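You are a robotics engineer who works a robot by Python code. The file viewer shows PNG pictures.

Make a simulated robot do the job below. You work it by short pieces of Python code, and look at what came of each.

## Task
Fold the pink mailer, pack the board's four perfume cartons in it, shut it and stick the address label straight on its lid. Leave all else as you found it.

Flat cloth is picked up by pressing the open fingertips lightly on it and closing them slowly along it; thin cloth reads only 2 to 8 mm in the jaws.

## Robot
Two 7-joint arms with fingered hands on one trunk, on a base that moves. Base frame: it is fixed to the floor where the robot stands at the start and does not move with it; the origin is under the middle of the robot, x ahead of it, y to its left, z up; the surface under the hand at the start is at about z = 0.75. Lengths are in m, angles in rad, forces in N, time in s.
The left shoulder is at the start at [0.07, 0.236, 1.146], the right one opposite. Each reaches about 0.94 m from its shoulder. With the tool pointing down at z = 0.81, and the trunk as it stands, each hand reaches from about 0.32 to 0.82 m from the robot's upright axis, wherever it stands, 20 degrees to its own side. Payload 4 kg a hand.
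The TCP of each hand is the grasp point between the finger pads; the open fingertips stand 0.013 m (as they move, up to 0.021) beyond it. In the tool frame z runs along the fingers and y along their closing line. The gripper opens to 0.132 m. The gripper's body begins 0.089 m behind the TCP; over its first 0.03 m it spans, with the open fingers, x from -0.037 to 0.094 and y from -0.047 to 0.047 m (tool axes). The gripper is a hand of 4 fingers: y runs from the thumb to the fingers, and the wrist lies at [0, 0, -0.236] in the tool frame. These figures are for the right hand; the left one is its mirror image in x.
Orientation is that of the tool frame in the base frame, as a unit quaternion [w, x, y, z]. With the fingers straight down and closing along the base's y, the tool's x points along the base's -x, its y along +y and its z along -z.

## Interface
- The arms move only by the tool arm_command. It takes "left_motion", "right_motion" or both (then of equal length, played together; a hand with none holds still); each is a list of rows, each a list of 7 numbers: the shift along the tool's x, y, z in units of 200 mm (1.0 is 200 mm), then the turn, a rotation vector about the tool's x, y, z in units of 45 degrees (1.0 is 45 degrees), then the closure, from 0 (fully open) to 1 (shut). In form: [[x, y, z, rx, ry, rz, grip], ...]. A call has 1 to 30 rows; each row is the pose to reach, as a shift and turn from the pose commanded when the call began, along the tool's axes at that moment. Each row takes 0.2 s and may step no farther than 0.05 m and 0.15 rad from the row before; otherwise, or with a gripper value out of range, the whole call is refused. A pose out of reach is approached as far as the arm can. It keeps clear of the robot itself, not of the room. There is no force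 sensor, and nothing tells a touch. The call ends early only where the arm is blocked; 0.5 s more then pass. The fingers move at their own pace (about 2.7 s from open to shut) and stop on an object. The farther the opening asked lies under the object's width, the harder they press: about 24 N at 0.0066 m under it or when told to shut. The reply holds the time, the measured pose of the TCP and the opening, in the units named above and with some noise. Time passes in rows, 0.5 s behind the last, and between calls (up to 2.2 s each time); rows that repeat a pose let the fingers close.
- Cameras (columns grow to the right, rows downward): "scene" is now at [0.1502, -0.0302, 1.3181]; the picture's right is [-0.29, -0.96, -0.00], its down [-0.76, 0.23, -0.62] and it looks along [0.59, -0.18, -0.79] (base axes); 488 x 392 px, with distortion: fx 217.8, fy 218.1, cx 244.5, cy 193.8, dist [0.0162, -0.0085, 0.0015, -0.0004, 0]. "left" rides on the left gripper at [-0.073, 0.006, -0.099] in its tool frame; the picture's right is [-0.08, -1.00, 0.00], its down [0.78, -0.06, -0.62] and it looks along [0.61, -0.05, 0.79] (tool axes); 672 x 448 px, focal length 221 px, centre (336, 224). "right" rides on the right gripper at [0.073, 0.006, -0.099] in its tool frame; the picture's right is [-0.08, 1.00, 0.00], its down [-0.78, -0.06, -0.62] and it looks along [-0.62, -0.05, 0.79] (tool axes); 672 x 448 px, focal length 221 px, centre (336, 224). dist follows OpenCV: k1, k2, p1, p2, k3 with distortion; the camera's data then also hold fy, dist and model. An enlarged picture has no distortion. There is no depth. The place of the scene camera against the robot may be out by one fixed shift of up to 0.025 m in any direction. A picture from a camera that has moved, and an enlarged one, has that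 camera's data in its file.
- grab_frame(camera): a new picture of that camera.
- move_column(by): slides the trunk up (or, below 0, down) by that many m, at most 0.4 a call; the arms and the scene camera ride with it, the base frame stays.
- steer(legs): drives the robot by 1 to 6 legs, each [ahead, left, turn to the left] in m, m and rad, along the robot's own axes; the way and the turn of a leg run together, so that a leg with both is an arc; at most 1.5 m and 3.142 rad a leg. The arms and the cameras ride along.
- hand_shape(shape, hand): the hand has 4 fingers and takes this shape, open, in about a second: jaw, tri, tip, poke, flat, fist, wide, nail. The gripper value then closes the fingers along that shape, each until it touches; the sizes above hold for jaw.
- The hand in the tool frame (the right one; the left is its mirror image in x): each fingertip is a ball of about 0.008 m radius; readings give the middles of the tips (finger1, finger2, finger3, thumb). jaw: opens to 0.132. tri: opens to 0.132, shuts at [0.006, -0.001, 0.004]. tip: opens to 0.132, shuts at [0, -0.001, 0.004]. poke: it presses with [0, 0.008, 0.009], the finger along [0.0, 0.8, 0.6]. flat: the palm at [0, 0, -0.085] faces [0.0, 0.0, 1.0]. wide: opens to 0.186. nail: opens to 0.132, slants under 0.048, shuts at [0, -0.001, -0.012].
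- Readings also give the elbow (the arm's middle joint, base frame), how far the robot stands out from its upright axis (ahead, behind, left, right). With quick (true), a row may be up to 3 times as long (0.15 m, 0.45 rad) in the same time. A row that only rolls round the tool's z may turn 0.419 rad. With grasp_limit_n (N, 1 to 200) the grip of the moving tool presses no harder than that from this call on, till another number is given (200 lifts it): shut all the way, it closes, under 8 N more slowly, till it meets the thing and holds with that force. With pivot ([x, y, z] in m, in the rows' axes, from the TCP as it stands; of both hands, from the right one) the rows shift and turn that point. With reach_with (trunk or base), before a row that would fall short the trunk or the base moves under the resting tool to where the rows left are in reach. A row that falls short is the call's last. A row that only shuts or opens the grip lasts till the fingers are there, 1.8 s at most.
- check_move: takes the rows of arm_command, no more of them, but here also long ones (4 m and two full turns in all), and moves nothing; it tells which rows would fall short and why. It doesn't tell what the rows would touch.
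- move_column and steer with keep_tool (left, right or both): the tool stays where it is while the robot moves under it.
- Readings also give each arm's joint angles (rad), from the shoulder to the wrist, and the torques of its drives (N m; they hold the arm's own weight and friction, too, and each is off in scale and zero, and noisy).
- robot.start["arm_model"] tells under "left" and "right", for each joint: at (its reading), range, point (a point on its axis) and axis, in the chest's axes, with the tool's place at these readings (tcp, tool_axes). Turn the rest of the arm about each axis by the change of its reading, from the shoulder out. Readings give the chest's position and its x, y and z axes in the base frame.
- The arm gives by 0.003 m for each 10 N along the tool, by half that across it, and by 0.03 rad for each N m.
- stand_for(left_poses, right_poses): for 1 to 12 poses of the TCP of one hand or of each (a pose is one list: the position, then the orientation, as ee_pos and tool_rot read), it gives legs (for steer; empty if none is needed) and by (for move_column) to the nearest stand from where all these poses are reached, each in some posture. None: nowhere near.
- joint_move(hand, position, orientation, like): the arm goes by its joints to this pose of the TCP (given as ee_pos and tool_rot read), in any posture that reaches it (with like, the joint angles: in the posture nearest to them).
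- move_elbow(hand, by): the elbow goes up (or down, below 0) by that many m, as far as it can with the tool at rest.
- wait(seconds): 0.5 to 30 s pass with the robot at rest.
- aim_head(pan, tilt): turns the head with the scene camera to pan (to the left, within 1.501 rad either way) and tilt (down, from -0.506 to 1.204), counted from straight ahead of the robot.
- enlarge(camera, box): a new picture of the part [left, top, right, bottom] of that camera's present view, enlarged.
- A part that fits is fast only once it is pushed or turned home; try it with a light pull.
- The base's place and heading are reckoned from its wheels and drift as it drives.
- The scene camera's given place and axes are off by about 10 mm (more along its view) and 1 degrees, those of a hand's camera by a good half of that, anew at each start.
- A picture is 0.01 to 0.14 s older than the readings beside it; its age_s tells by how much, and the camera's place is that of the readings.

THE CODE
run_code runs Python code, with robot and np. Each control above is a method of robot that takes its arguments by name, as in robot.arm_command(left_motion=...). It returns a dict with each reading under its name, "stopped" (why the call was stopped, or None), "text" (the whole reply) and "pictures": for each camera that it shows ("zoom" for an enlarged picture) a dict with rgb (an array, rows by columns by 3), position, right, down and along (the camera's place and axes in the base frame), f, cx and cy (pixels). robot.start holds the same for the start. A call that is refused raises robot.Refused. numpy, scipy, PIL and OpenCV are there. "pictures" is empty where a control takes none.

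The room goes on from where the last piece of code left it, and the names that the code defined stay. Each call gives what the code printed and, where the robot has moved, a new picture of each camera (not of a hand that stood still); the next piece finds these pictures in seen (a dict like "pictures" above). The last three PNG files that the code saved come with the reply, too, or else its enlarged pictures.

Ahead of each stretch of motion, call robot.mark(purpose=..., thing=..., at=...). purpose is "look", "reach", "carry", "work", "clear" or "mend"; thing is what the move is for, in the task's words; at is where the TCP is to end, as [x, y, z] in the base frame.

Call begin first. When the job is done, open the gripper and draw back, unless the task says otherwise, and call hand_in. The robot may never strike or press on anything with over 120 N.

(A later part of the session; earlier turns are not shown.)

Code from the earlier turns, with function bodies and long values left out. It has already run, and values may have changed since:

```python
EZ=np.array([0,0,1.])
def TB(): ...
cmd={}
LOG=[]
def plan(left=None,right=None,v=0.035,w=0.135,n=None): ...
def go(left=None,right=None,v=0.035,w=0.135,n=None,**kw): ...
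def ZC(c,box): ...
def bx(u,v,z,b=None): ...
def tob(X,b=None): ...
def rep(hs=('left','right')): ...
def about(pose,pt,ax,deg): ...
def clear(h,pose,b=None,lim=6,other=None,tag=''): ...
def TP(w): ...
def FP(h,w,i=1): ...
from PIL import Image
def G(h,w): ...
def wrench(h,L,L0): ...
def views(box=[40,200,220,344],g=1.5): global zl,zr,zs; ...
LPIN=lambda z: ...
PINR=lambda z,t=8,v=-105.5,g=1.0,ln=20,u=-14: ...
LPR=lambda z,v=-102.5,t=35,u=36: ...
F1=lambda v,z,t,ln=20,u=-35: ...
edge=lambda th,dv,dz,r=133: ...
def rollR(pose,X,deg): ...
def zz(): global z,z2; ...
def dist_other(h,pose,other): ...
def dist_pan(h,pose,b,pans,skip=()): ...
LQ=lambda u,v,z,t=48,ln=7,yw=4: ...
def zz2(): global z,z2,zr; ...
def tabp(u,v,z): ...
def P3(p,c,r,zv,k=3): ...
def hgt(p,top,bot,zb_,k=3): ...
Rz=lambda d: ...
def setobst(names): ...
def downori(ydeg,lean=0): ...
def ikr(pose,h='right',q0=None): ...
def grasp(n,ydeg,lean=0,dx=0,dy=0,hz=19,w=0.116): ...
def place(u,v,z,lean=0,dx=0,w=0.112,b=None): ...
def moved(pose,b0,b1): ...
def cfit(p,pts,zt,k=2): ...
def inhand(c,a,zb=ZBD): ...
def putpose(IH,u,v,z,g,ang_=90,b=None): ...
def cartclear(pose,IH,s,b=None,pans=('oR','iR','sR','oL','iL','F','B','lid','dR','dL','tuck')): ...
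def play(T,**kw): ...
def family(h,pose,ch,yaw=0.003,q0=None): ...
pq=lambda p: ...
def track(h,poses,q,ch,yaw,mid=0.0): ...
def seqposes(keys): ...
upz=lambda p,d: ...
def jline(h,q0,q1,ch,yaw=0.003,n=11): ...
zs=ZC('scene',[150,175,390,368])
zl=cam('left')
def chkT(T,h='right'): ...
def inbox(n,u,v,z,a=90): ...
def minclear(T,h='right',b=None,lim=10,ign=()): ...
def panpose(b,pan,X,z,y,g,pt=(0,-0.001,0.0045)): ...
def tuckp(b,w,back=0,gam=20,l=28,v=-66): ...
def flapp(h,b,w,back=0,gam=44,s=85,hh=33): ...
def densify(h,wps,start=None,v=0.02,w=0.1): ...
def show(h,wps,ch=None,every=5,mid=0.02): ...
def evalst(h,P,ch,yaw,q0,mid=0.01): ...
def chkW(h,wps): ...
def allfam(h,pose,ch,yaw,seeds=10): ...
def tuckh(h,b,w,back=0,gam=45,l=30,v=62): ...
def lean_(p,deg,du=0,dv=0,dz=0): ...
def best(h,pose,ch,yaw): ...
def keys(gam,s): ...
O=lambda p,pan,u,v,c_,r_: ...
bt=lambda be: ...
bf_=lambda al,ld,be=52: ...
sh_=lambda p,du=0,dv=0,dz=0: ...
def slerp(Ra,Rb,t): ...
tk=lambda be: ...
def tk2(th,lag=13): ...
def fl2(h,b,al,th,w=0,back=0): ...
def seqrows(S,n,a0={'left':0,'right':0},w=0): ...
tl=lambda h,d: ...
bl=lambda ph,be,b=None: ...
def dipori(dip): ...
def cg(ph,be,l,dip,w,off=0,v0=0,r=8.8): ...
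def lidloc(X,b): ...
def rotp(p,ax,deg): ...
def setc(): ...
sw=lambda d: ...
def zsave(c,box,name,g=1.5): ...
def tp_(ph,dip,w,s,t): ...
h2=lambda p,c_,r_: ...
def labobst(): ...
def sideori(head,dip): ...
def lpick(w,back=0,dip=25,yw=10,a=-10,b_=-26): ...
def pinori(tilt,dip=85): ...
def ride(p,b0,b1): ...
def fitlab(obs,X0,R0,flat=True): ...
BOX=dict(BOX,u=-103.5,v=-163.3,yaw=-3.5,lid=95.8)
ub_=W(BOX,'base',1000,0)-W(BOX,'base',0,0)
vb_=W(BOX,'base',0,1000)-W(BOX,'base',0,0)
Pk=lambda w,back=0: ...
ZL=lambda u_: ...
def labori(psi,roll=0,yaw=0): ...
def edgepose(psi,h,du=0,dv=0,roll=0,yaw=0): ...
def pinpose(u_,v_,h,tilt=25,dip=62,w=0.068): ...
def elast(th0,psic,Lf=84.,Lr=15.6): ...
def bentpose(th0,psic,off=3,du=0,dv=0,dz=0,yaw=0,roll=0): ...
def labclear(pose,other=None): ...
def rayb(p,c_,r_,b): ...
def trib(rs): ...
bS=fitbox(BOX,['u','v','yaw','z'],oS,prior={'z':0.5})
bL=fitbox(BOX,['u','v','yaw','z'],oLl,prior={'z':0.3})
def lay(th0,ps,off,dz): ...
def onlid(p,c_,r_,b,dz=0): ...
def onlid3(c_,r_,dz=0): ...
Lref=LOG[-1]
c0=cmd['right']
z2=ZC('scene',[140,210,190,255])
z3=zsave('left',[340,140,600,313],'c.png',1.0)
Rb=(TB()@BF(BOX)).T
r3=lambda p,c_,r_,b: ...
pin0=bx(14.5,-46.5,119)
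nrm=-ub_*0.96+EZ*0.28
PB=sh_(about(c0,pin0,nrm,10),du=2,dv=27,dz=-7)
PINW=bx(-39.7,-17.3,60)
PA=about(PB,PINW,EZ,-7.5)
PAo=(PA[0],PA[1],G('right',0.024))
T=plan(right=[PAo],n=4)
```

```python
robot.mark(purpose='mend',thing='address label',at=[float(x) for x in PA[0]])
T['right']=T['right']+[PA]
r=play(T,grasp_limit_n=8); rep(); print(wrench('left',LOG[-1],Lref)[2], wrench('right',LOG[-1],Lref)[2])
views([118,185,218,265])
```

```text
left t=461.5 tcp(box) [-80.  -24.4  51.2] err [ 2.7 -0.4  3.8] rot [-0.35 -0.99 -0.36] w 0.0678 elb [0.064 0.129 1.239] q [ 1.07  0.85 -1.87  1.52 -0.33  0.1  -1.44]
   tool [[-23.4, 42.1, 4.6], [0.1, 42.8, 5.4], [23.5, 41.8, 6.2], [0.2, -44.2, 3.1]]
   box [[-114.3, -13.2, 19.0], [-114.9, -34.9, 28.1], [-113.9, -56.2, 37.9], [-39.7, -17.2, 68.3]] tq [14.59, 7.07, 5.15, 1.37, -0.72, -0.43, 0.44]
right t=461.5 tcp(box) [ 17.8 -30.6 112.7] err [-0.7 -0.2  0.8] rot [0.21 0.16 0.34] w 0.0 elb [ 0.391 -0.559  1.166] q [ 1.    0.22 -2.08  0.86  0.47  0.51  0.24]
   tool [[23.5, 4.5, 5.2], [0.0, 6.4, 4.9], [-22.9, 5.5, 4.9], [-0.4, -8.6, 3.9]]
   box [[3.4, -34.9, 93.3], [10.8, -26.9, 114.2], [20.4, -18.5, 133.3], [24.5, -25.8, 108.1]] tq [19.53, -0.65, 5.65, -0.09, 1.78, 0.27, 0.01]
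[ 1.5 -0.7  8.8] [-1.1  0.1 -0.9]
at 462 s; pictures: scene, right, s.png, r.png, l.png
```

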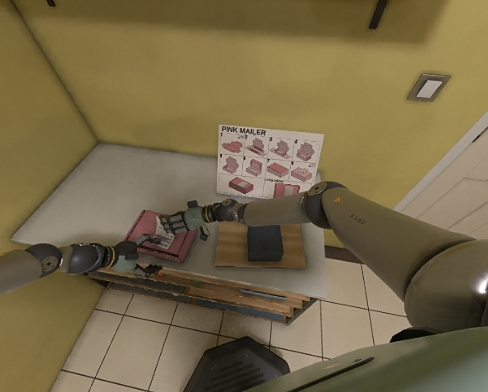

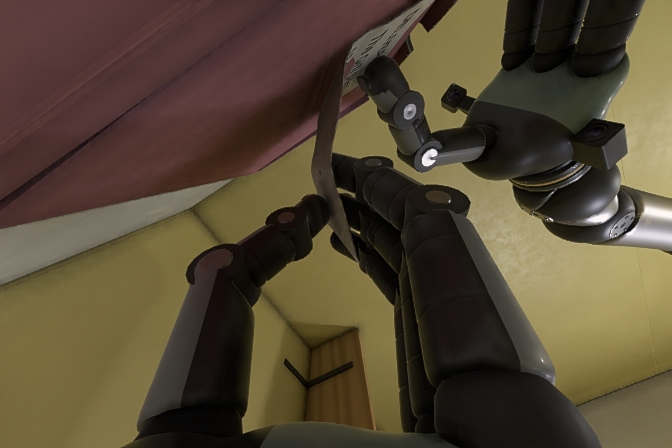

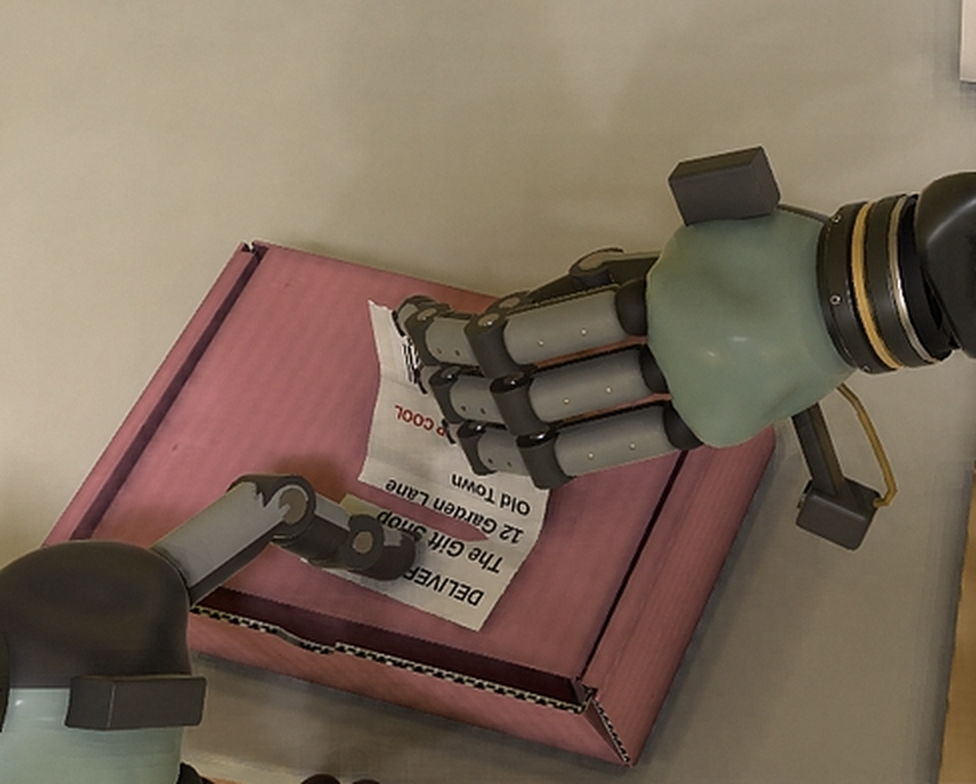

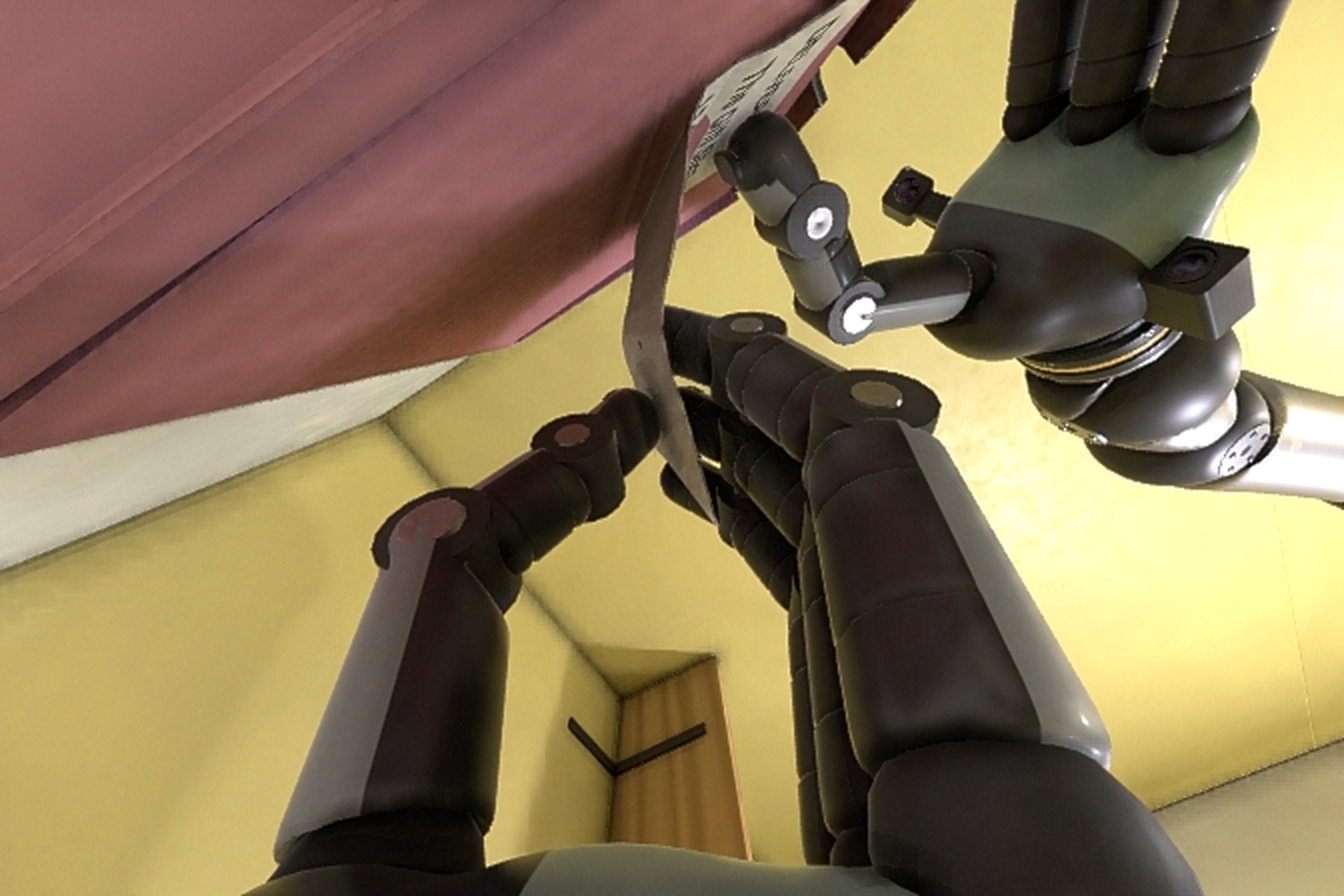

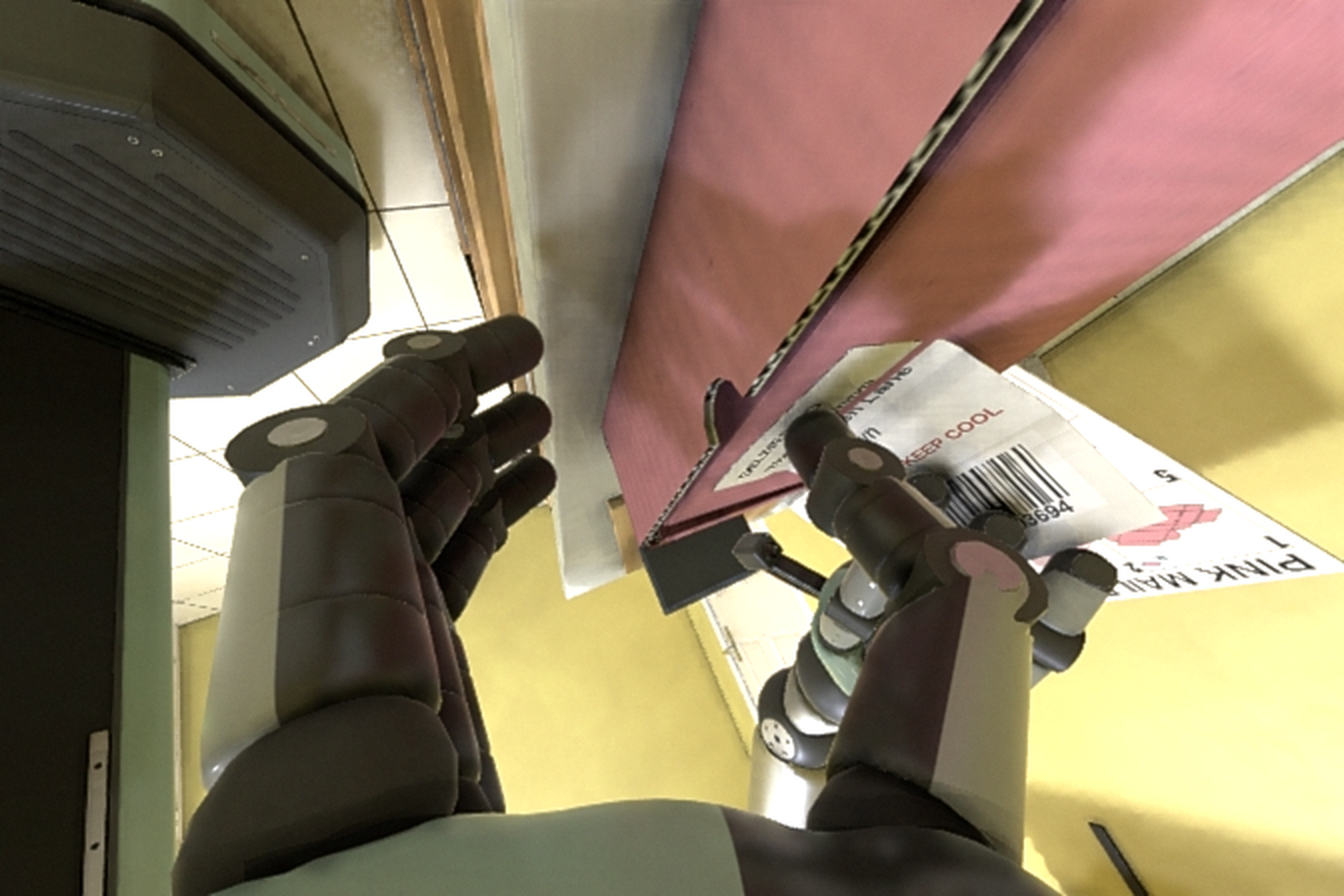

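```python
PB=about(PA,PINW,EZ,8.0)
robot.mark(purpose='mend',thing='address label',at=[float(x) for x in PB[0]])
r=go(right=[about(PA,PINW,EZ,4),PB],n=3); rep(); print(wrench('left',LOG[-1],Lref)[2], wrench('right',LOG[-1],Lref)[2])
views([118,185,218,265])
z2=ZC('scene',[140,228,185,264]); 
Image.fromarray(np.clip(z2['rgb']*1.5,0,255).astype(np.uint8)).resize((z2['rgb'].shape[1]*3,z2['rgb'].shape[0]*3),Image.LANCZOS).save('a.png')
```

```text
left t=462.8 tcp(box) [-80.4 -24.8  51.7] err [ 2.3 -0.7  4.3] rot [-0.39 -0.96 -0.2 ] w 0.0685 elb [0.067 0.132 1.239] q [ 1.07  0.85 -1.87  1.52 -0.33  0.1  -1.44]
   tool [[-23.4, 42.1, 4.6], [0.1, 42.8, 5.4], [23.5, 41.8, 6.2], [0.2, -44.2, 3.1]]
   box [[-114.8, -13.7, 19.6], [-115.3, -35.4, 28.7], [-114.3, -56.7, 38.5], [-40.2, -17.4, 68.8]] tq [14.43, 6.9, 5.76, 2.29, -0.72, -0.17, 0.44]
right t=462.8 tcp(box) [ 20.2 -22.8 112.3] err [ 0.4 -0.7  0.4] rot [-0.06  0.04 -0.18] w 0.0 elb [ 0.375 -0.525  1.156] q [ 0.97  0.11 -2.04  0.6   0.43  0.78  0.26]
   tool [[23.3, 3.3, 4.7], [0.3, 5.9, 5.7], [-22.9, 3.9, 5.8], [-0.2, -8.0, 3.5]]
   box [[7.8, -29.0, 92.7], [12.8, -19.3, 113.1], [22.1, -9.1, 131.9], [25.8, -17.7, 107.9]] tq [21.89, -0.77, 5.02, -0.75, 2.02, -0.12, -0.01]
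[2.4 0.  7. ] [-2.6 -0.8 -1.5]
at 463 s; pictures: scene, right, r.png, l.png, a.png
```

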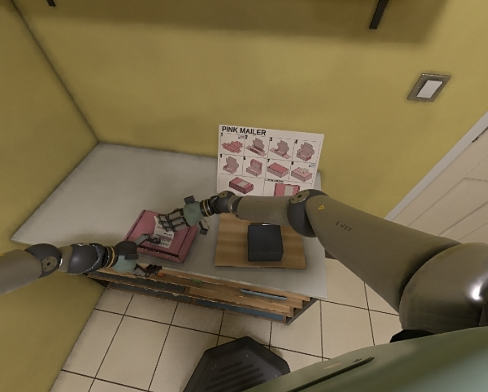

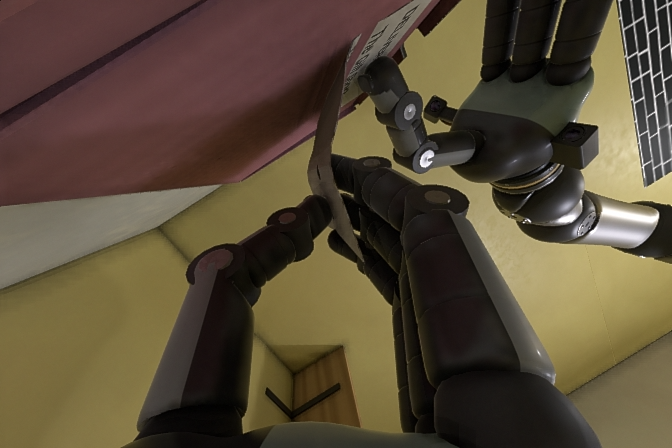

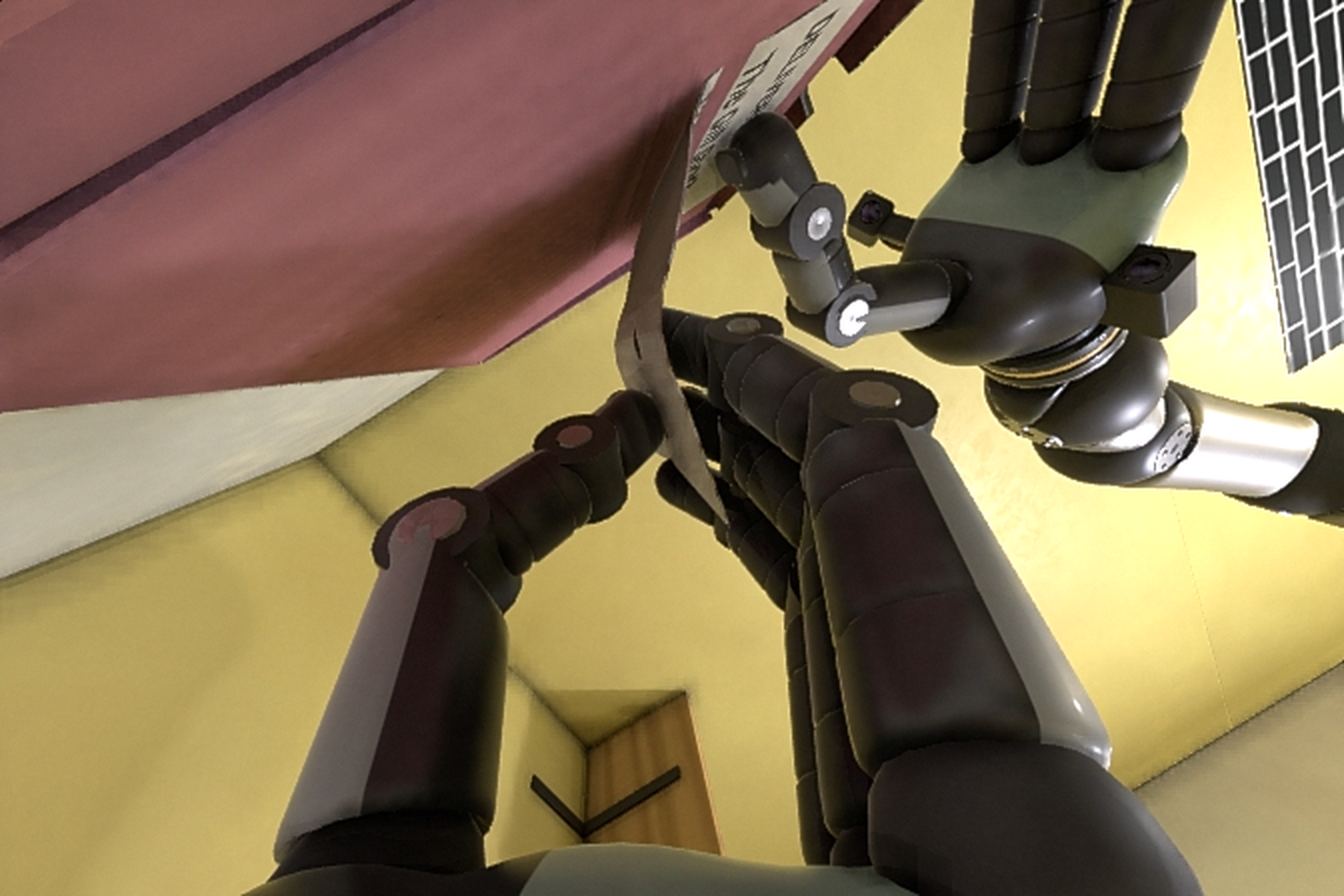

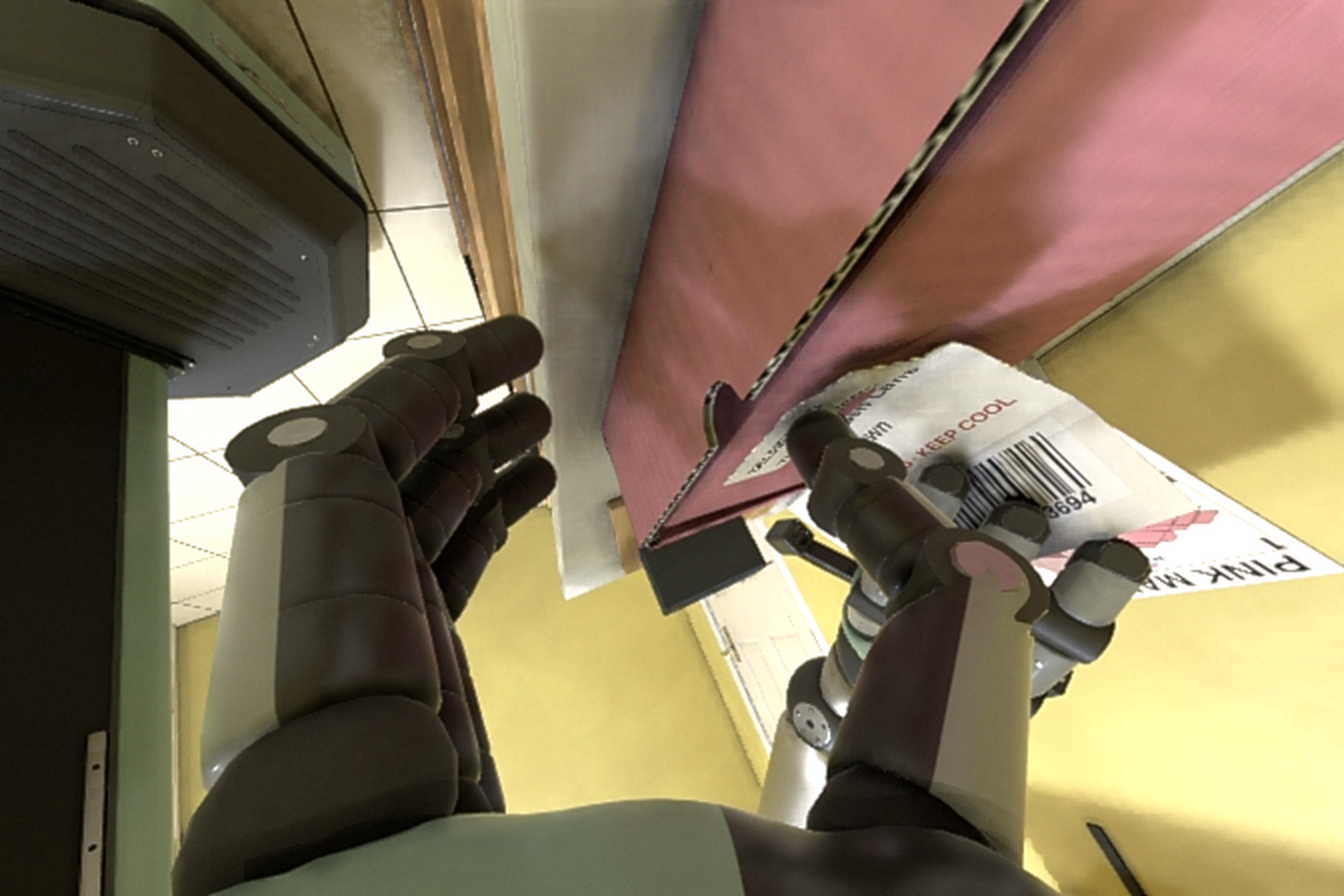

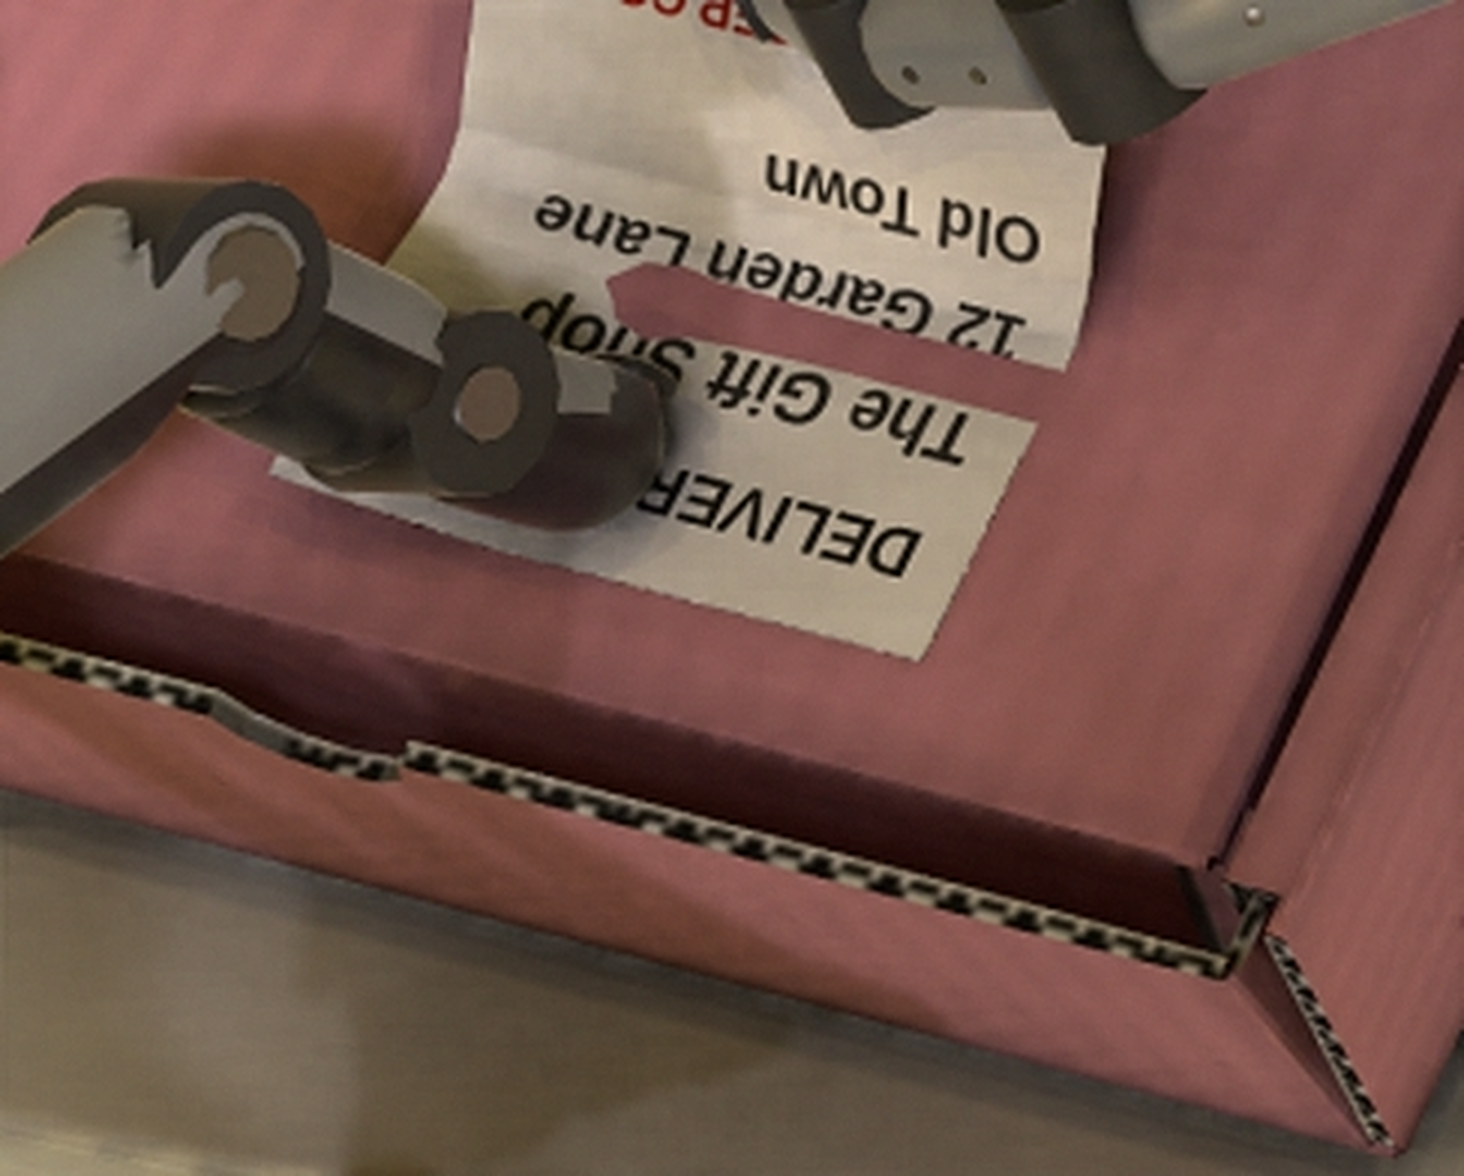

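```python
def yawof(a,b): d=b-a; return round(float(np.degrees(np.arctan2(d[0],-d[1]))),1)
A_,B_,C_,D_=onlid3(500,553),onlid3(920,660),onlid3(1036,422),onlid3(270,473); print(A_,B_,C_,D_)
print('front',yawof(A_,B_),'full',yawof(D_,B_),'right edge',np.degrees(np.arctan2((C_-B_)[1],(C_-B_)[0])),'lid',yawof(onlid3(0,551),onlid3(1200,869)))
z3=zsave('left',[340,140,600,313],'c.png',1.0)
zsave('scene',[140,205,190,245],'b.png',1.5)
```

```text
[-48.4  -7.5  58.7] [-48.4 -56.9  58.7] [-20.1 -57.   59.7] [-46.2  21.2  58.8]
front 0.0 full -1.6 right edge -0.20245774221819673 lid -0.3
at 463 s; pictures: c.png, b.png
```

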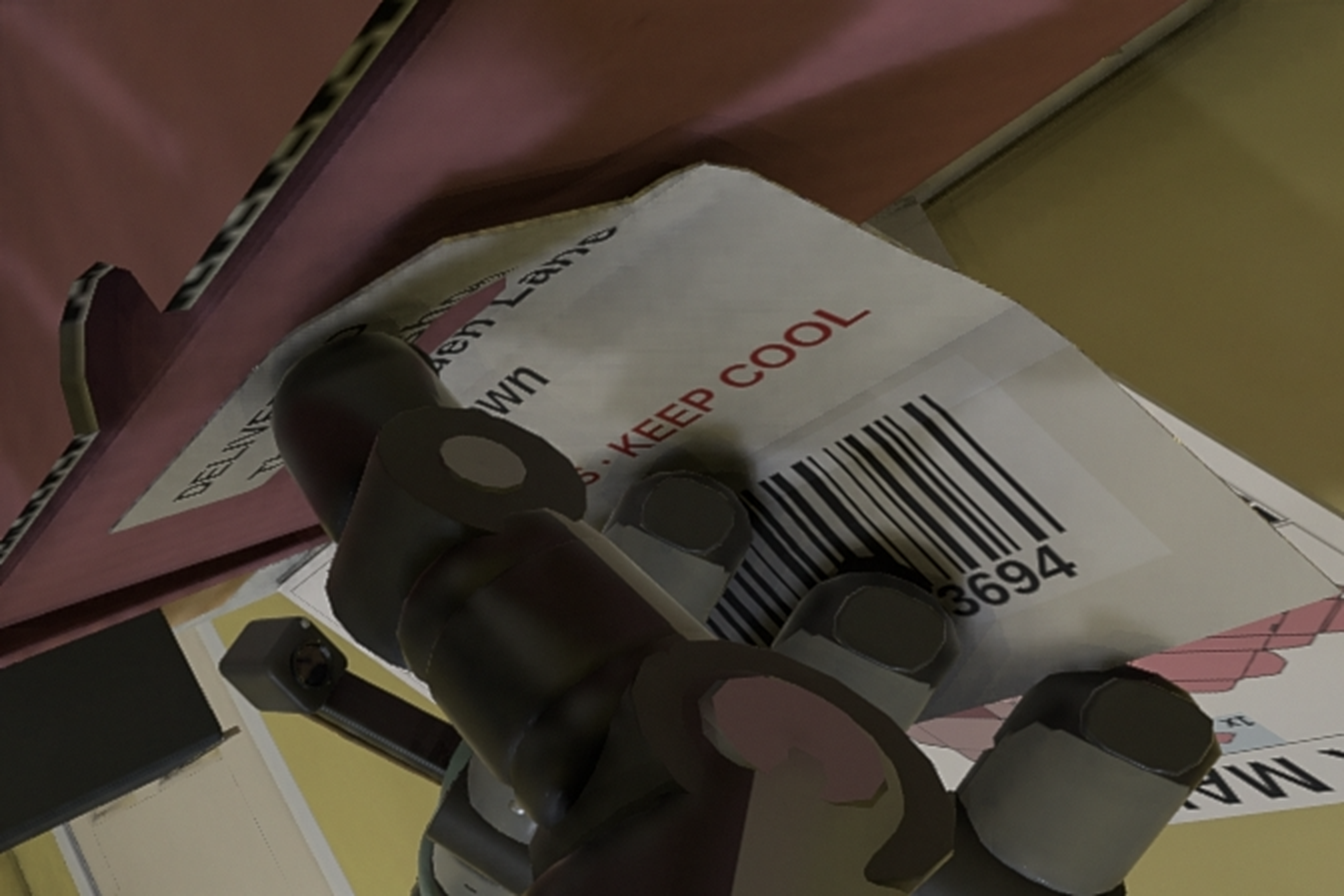

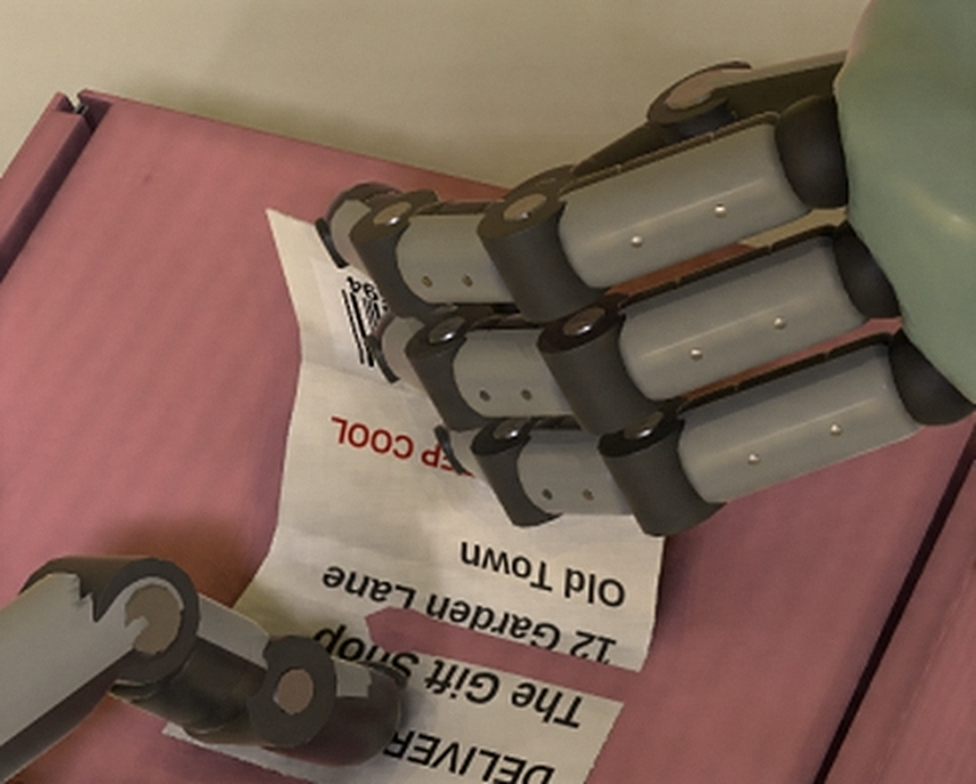

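```python
zb=ZC('scene',[140,205,190,245])
for nm_,s_,l_ in(('FL',(267,209),(1340,597)),('h23L',(301,355),(1050,327)),('NL',(163,731),(440,243))):
    print(nm_,trib([rayb(zb,*s_,bS),rayb(z3,*l_,bL)]))
c1=cmd['right']; thc=c1[0]+c1[1]@np.array([-0.2,-8,3.5])/1000; print(tob(thc,BOX), np.round(Rb@c1[1],2))
THO=np.array([-0.3,-22.6,2.7])/1000
def thumbat(X,R,w=0.026): return (X-R@THO,R,G('right',w))
R2=Rz(4)@c1[1]
q3=thumbat(thc+(ub_*13+vb_*0.0-EZ*4)/1000,R2); print(tob(q3[0],BOX)-tob(c1[0],BOX))
clear('right',q3,lim=28,other=cmd['left'])
```

```text
FL (array([ 26.5,  16.2, 125.2]), [1.3, 1.3])
h23L (array([16.9, 16.7, 90.7]), [0.3, 0.3])
NL (array([-49.2,  17.1,  64. ]), [1.6, 1.6])
[ 25.34337659 -16.99759024 107.55681361] [[-0.33 -0.86 -0.39]
 [-0.41 -0.24  0.88]
 [-0.85  0.45 -0.28]]
[ 0.68865068 -4.12558409  2.24415513]
 [20, -26, 114] cam-oR:27 cam-sR:27 f1T-OTHER:28
at 463 s; pictures: 1249_zoom.png
```

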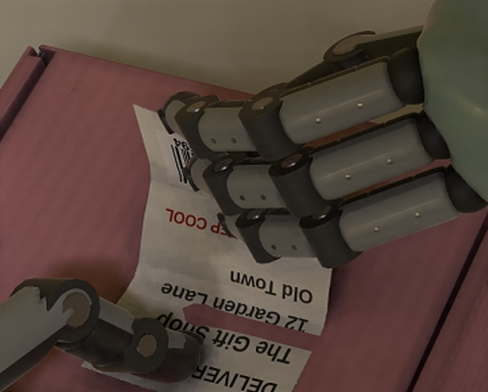

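```python
robot.mark(purpose='clear',thing='address label',at=[float(x) for x in q3[0]])
r=go(right=[q3],n=2); rep(); print(wrench('left',LOG[-1],Lref)[2], wrench('right',LOG[-1],Lref)[2])
views([118,185,218,265])
```

```text
left t=463.7 tcp(box) [-80.8 -24.6  52.2] err [ 1.9 -0.5  4.8] rot [-0.45 -1.08 -0.28] w 0.0692 elb [0.064 0.132 1.24 ] q [ 1.07  0.85 -1.87  1.52 -0.33  0.1  -1.44]
   tool [[-23.4, 42.1, 4.6], [0.1, 42.8, 5.4], [23.5, 41.8, 6.2], [-0.5, -44.3, 4.2]]
   box [[-115.1, -13.5, 20.0], [-115.6, -35.1, 29.1], [-114.7, -56.4, 38.9], [-39.9, -17.0, 68.2]] tq [13.77, 5.76, 5.0, 1.51, -0.71, -0.2, 0.41]
right t=463.7 tcp(box) [ 20.4 -24.7 113.6] err [ 0.1  1.6 -0.6] rot [-0.08  0.27  0.38] w 0.001 elb [ 0.362 -0.507  1.155] q [ 0.94  0.04 -2.    0.43  0.39  0.95  0.23]
   tool [[23.7, 6.2, 5.0], [-0.2, 8.3, 6.3], [-23.1, 6.6, 4.9], [0.4, -12.2, 4.1]]
   box [[5.8, -32.7, 94.9], [10.6, -21.8, 115.8], [19.5, -12.4, 134.8], [28.6, -17.6, 106.6]] tq [21.3, -0.43, 3.3, -0.91, 1.46, 0.22, -0.05]
[ 0.2  0.8 10.8] [-1.8  1.3 -0.4]
at 465 s; pictures: scene, right, s.png, r.png, l.png
```

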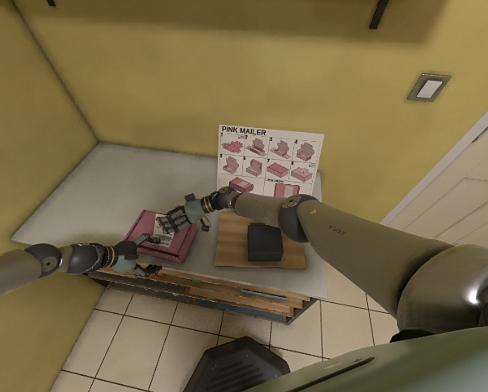

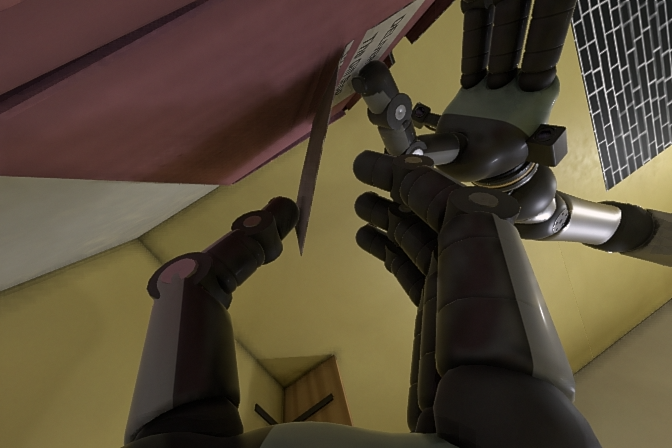

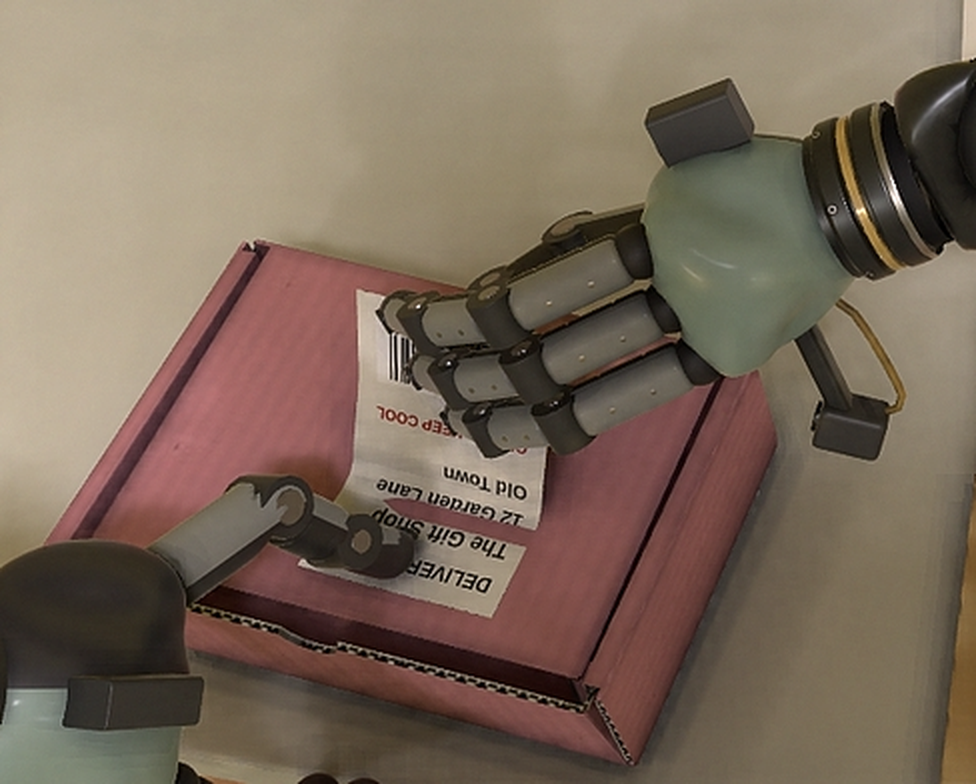

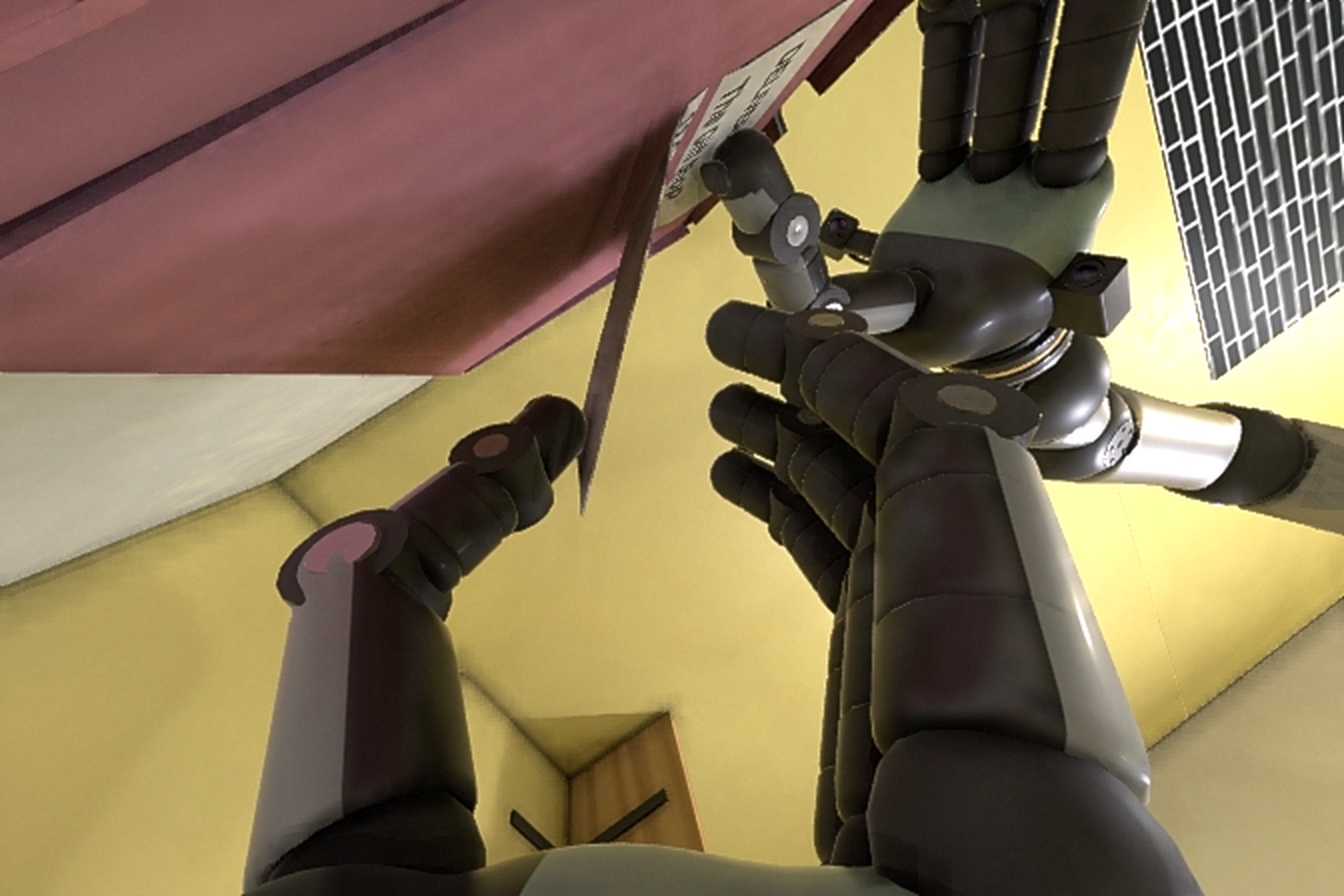

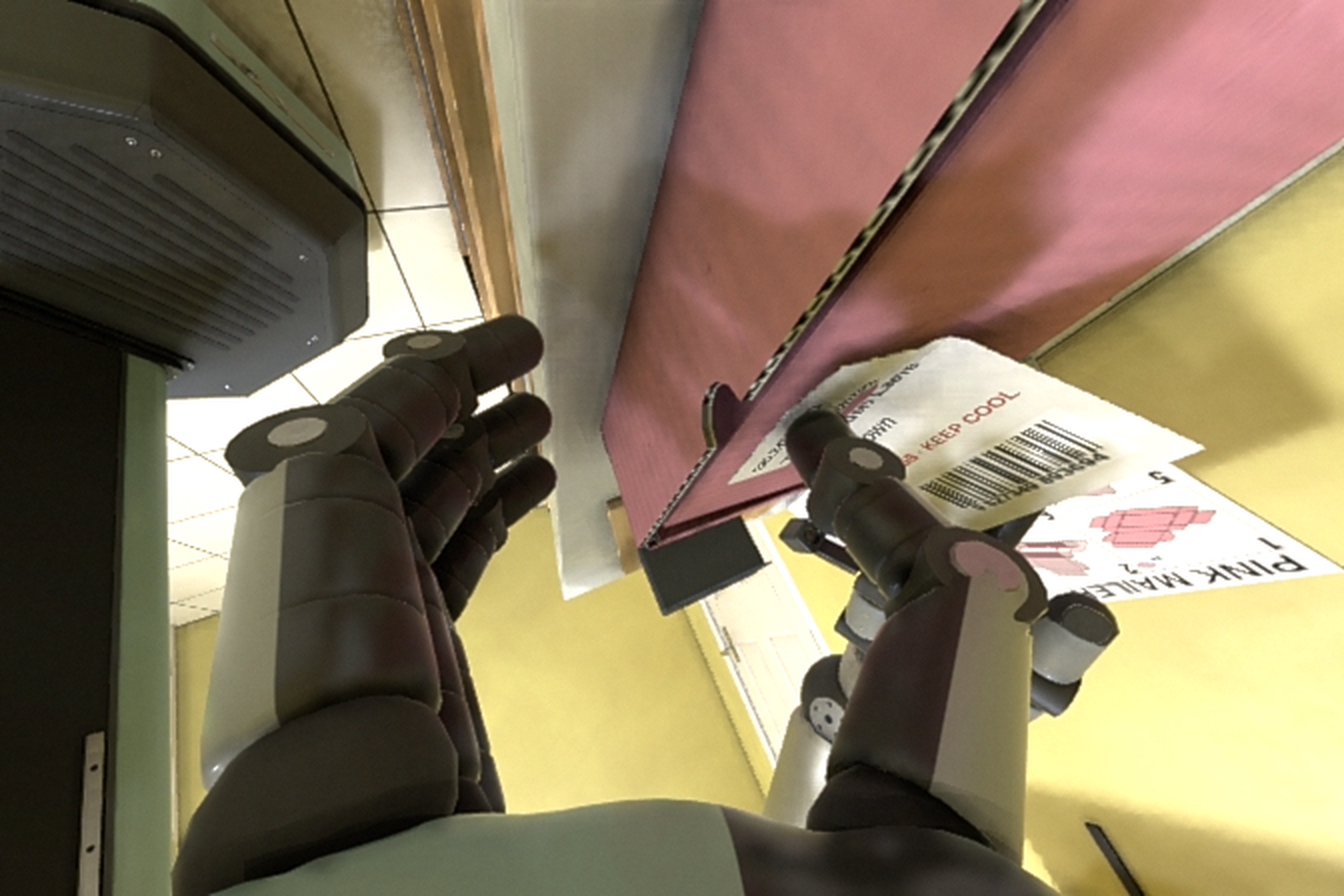

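```python
q4=sh_(q3,du=12,dz=-8)
clear('right',q4,lim=24,other=cmd['left'])
robot.mark(purpose='clear',thing='address label',at=[float(x) for x in q4[0]])
r=go(right=[q4],n=3); rep(); print(wrench('left',LOG[-1],Lref)[2], wrench('right',LOG[-1],Lref)[2])
views([118,185,218,265])
```

```text
[32, -26, 106] thm-B:22 thm-lid:22
left t=466.6 tcp(box) [-80.2 -24.5  51.9] err [ 2.5 -0.4  4.5] rot [-0.3  -1.03 -0.17] w 0.0681 elb [0.064 0.127 1.237] q [ 1.07  0.85 -1.86  1.52 -0.33  0.1  -1.44]
   tool [[-23.4, 42.1, 4.6], [0.1, 42.8, 5.4], [23.5, 41.8, 6.2], [-0.5, -44.3, 4.2]]
   box [[-114.6, -13.4, 19.7], [-115.0, -35.1, 28.8], [-114.0, -56.3, 38.6], [-39.3, -16.8, 67.9]] tq [14.14, 5.8, 5.47, 2.88, -0.85, -0.01, 0.36]
right t=466.6 tcp(box) [ 32.1 -26.4 106.5] err [-0.4 -0.2  0.3] rot [-0.08  0.14  0.29] w 0.0254 elb [ 0.344 -0.473  1.149] q [ 0.92 -0.05 -1.78  0.21  0.    1.11 -0.13]
   tool [[23.3, 21.0, 5.1], [-0.4, 20.4, 5.2], [-22.8, 20.3, 5.5], [-0.4, -22.5, 4.0]]
   box [[5.2, -38.7, 94.8], [12.7, -28.1, 114.6], [19.3, -18.0, 133.5], [49.3, -16.0, 95.6]] tq [21.02, -2.4, 2.03, 0.14, 1.21, 0.51, 0.03]
[1.9 1.3 8. ] [ 0.5  0.5 -0. ]
at 467 s; pictures: scene, right, s.png, r.png, l.png
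```

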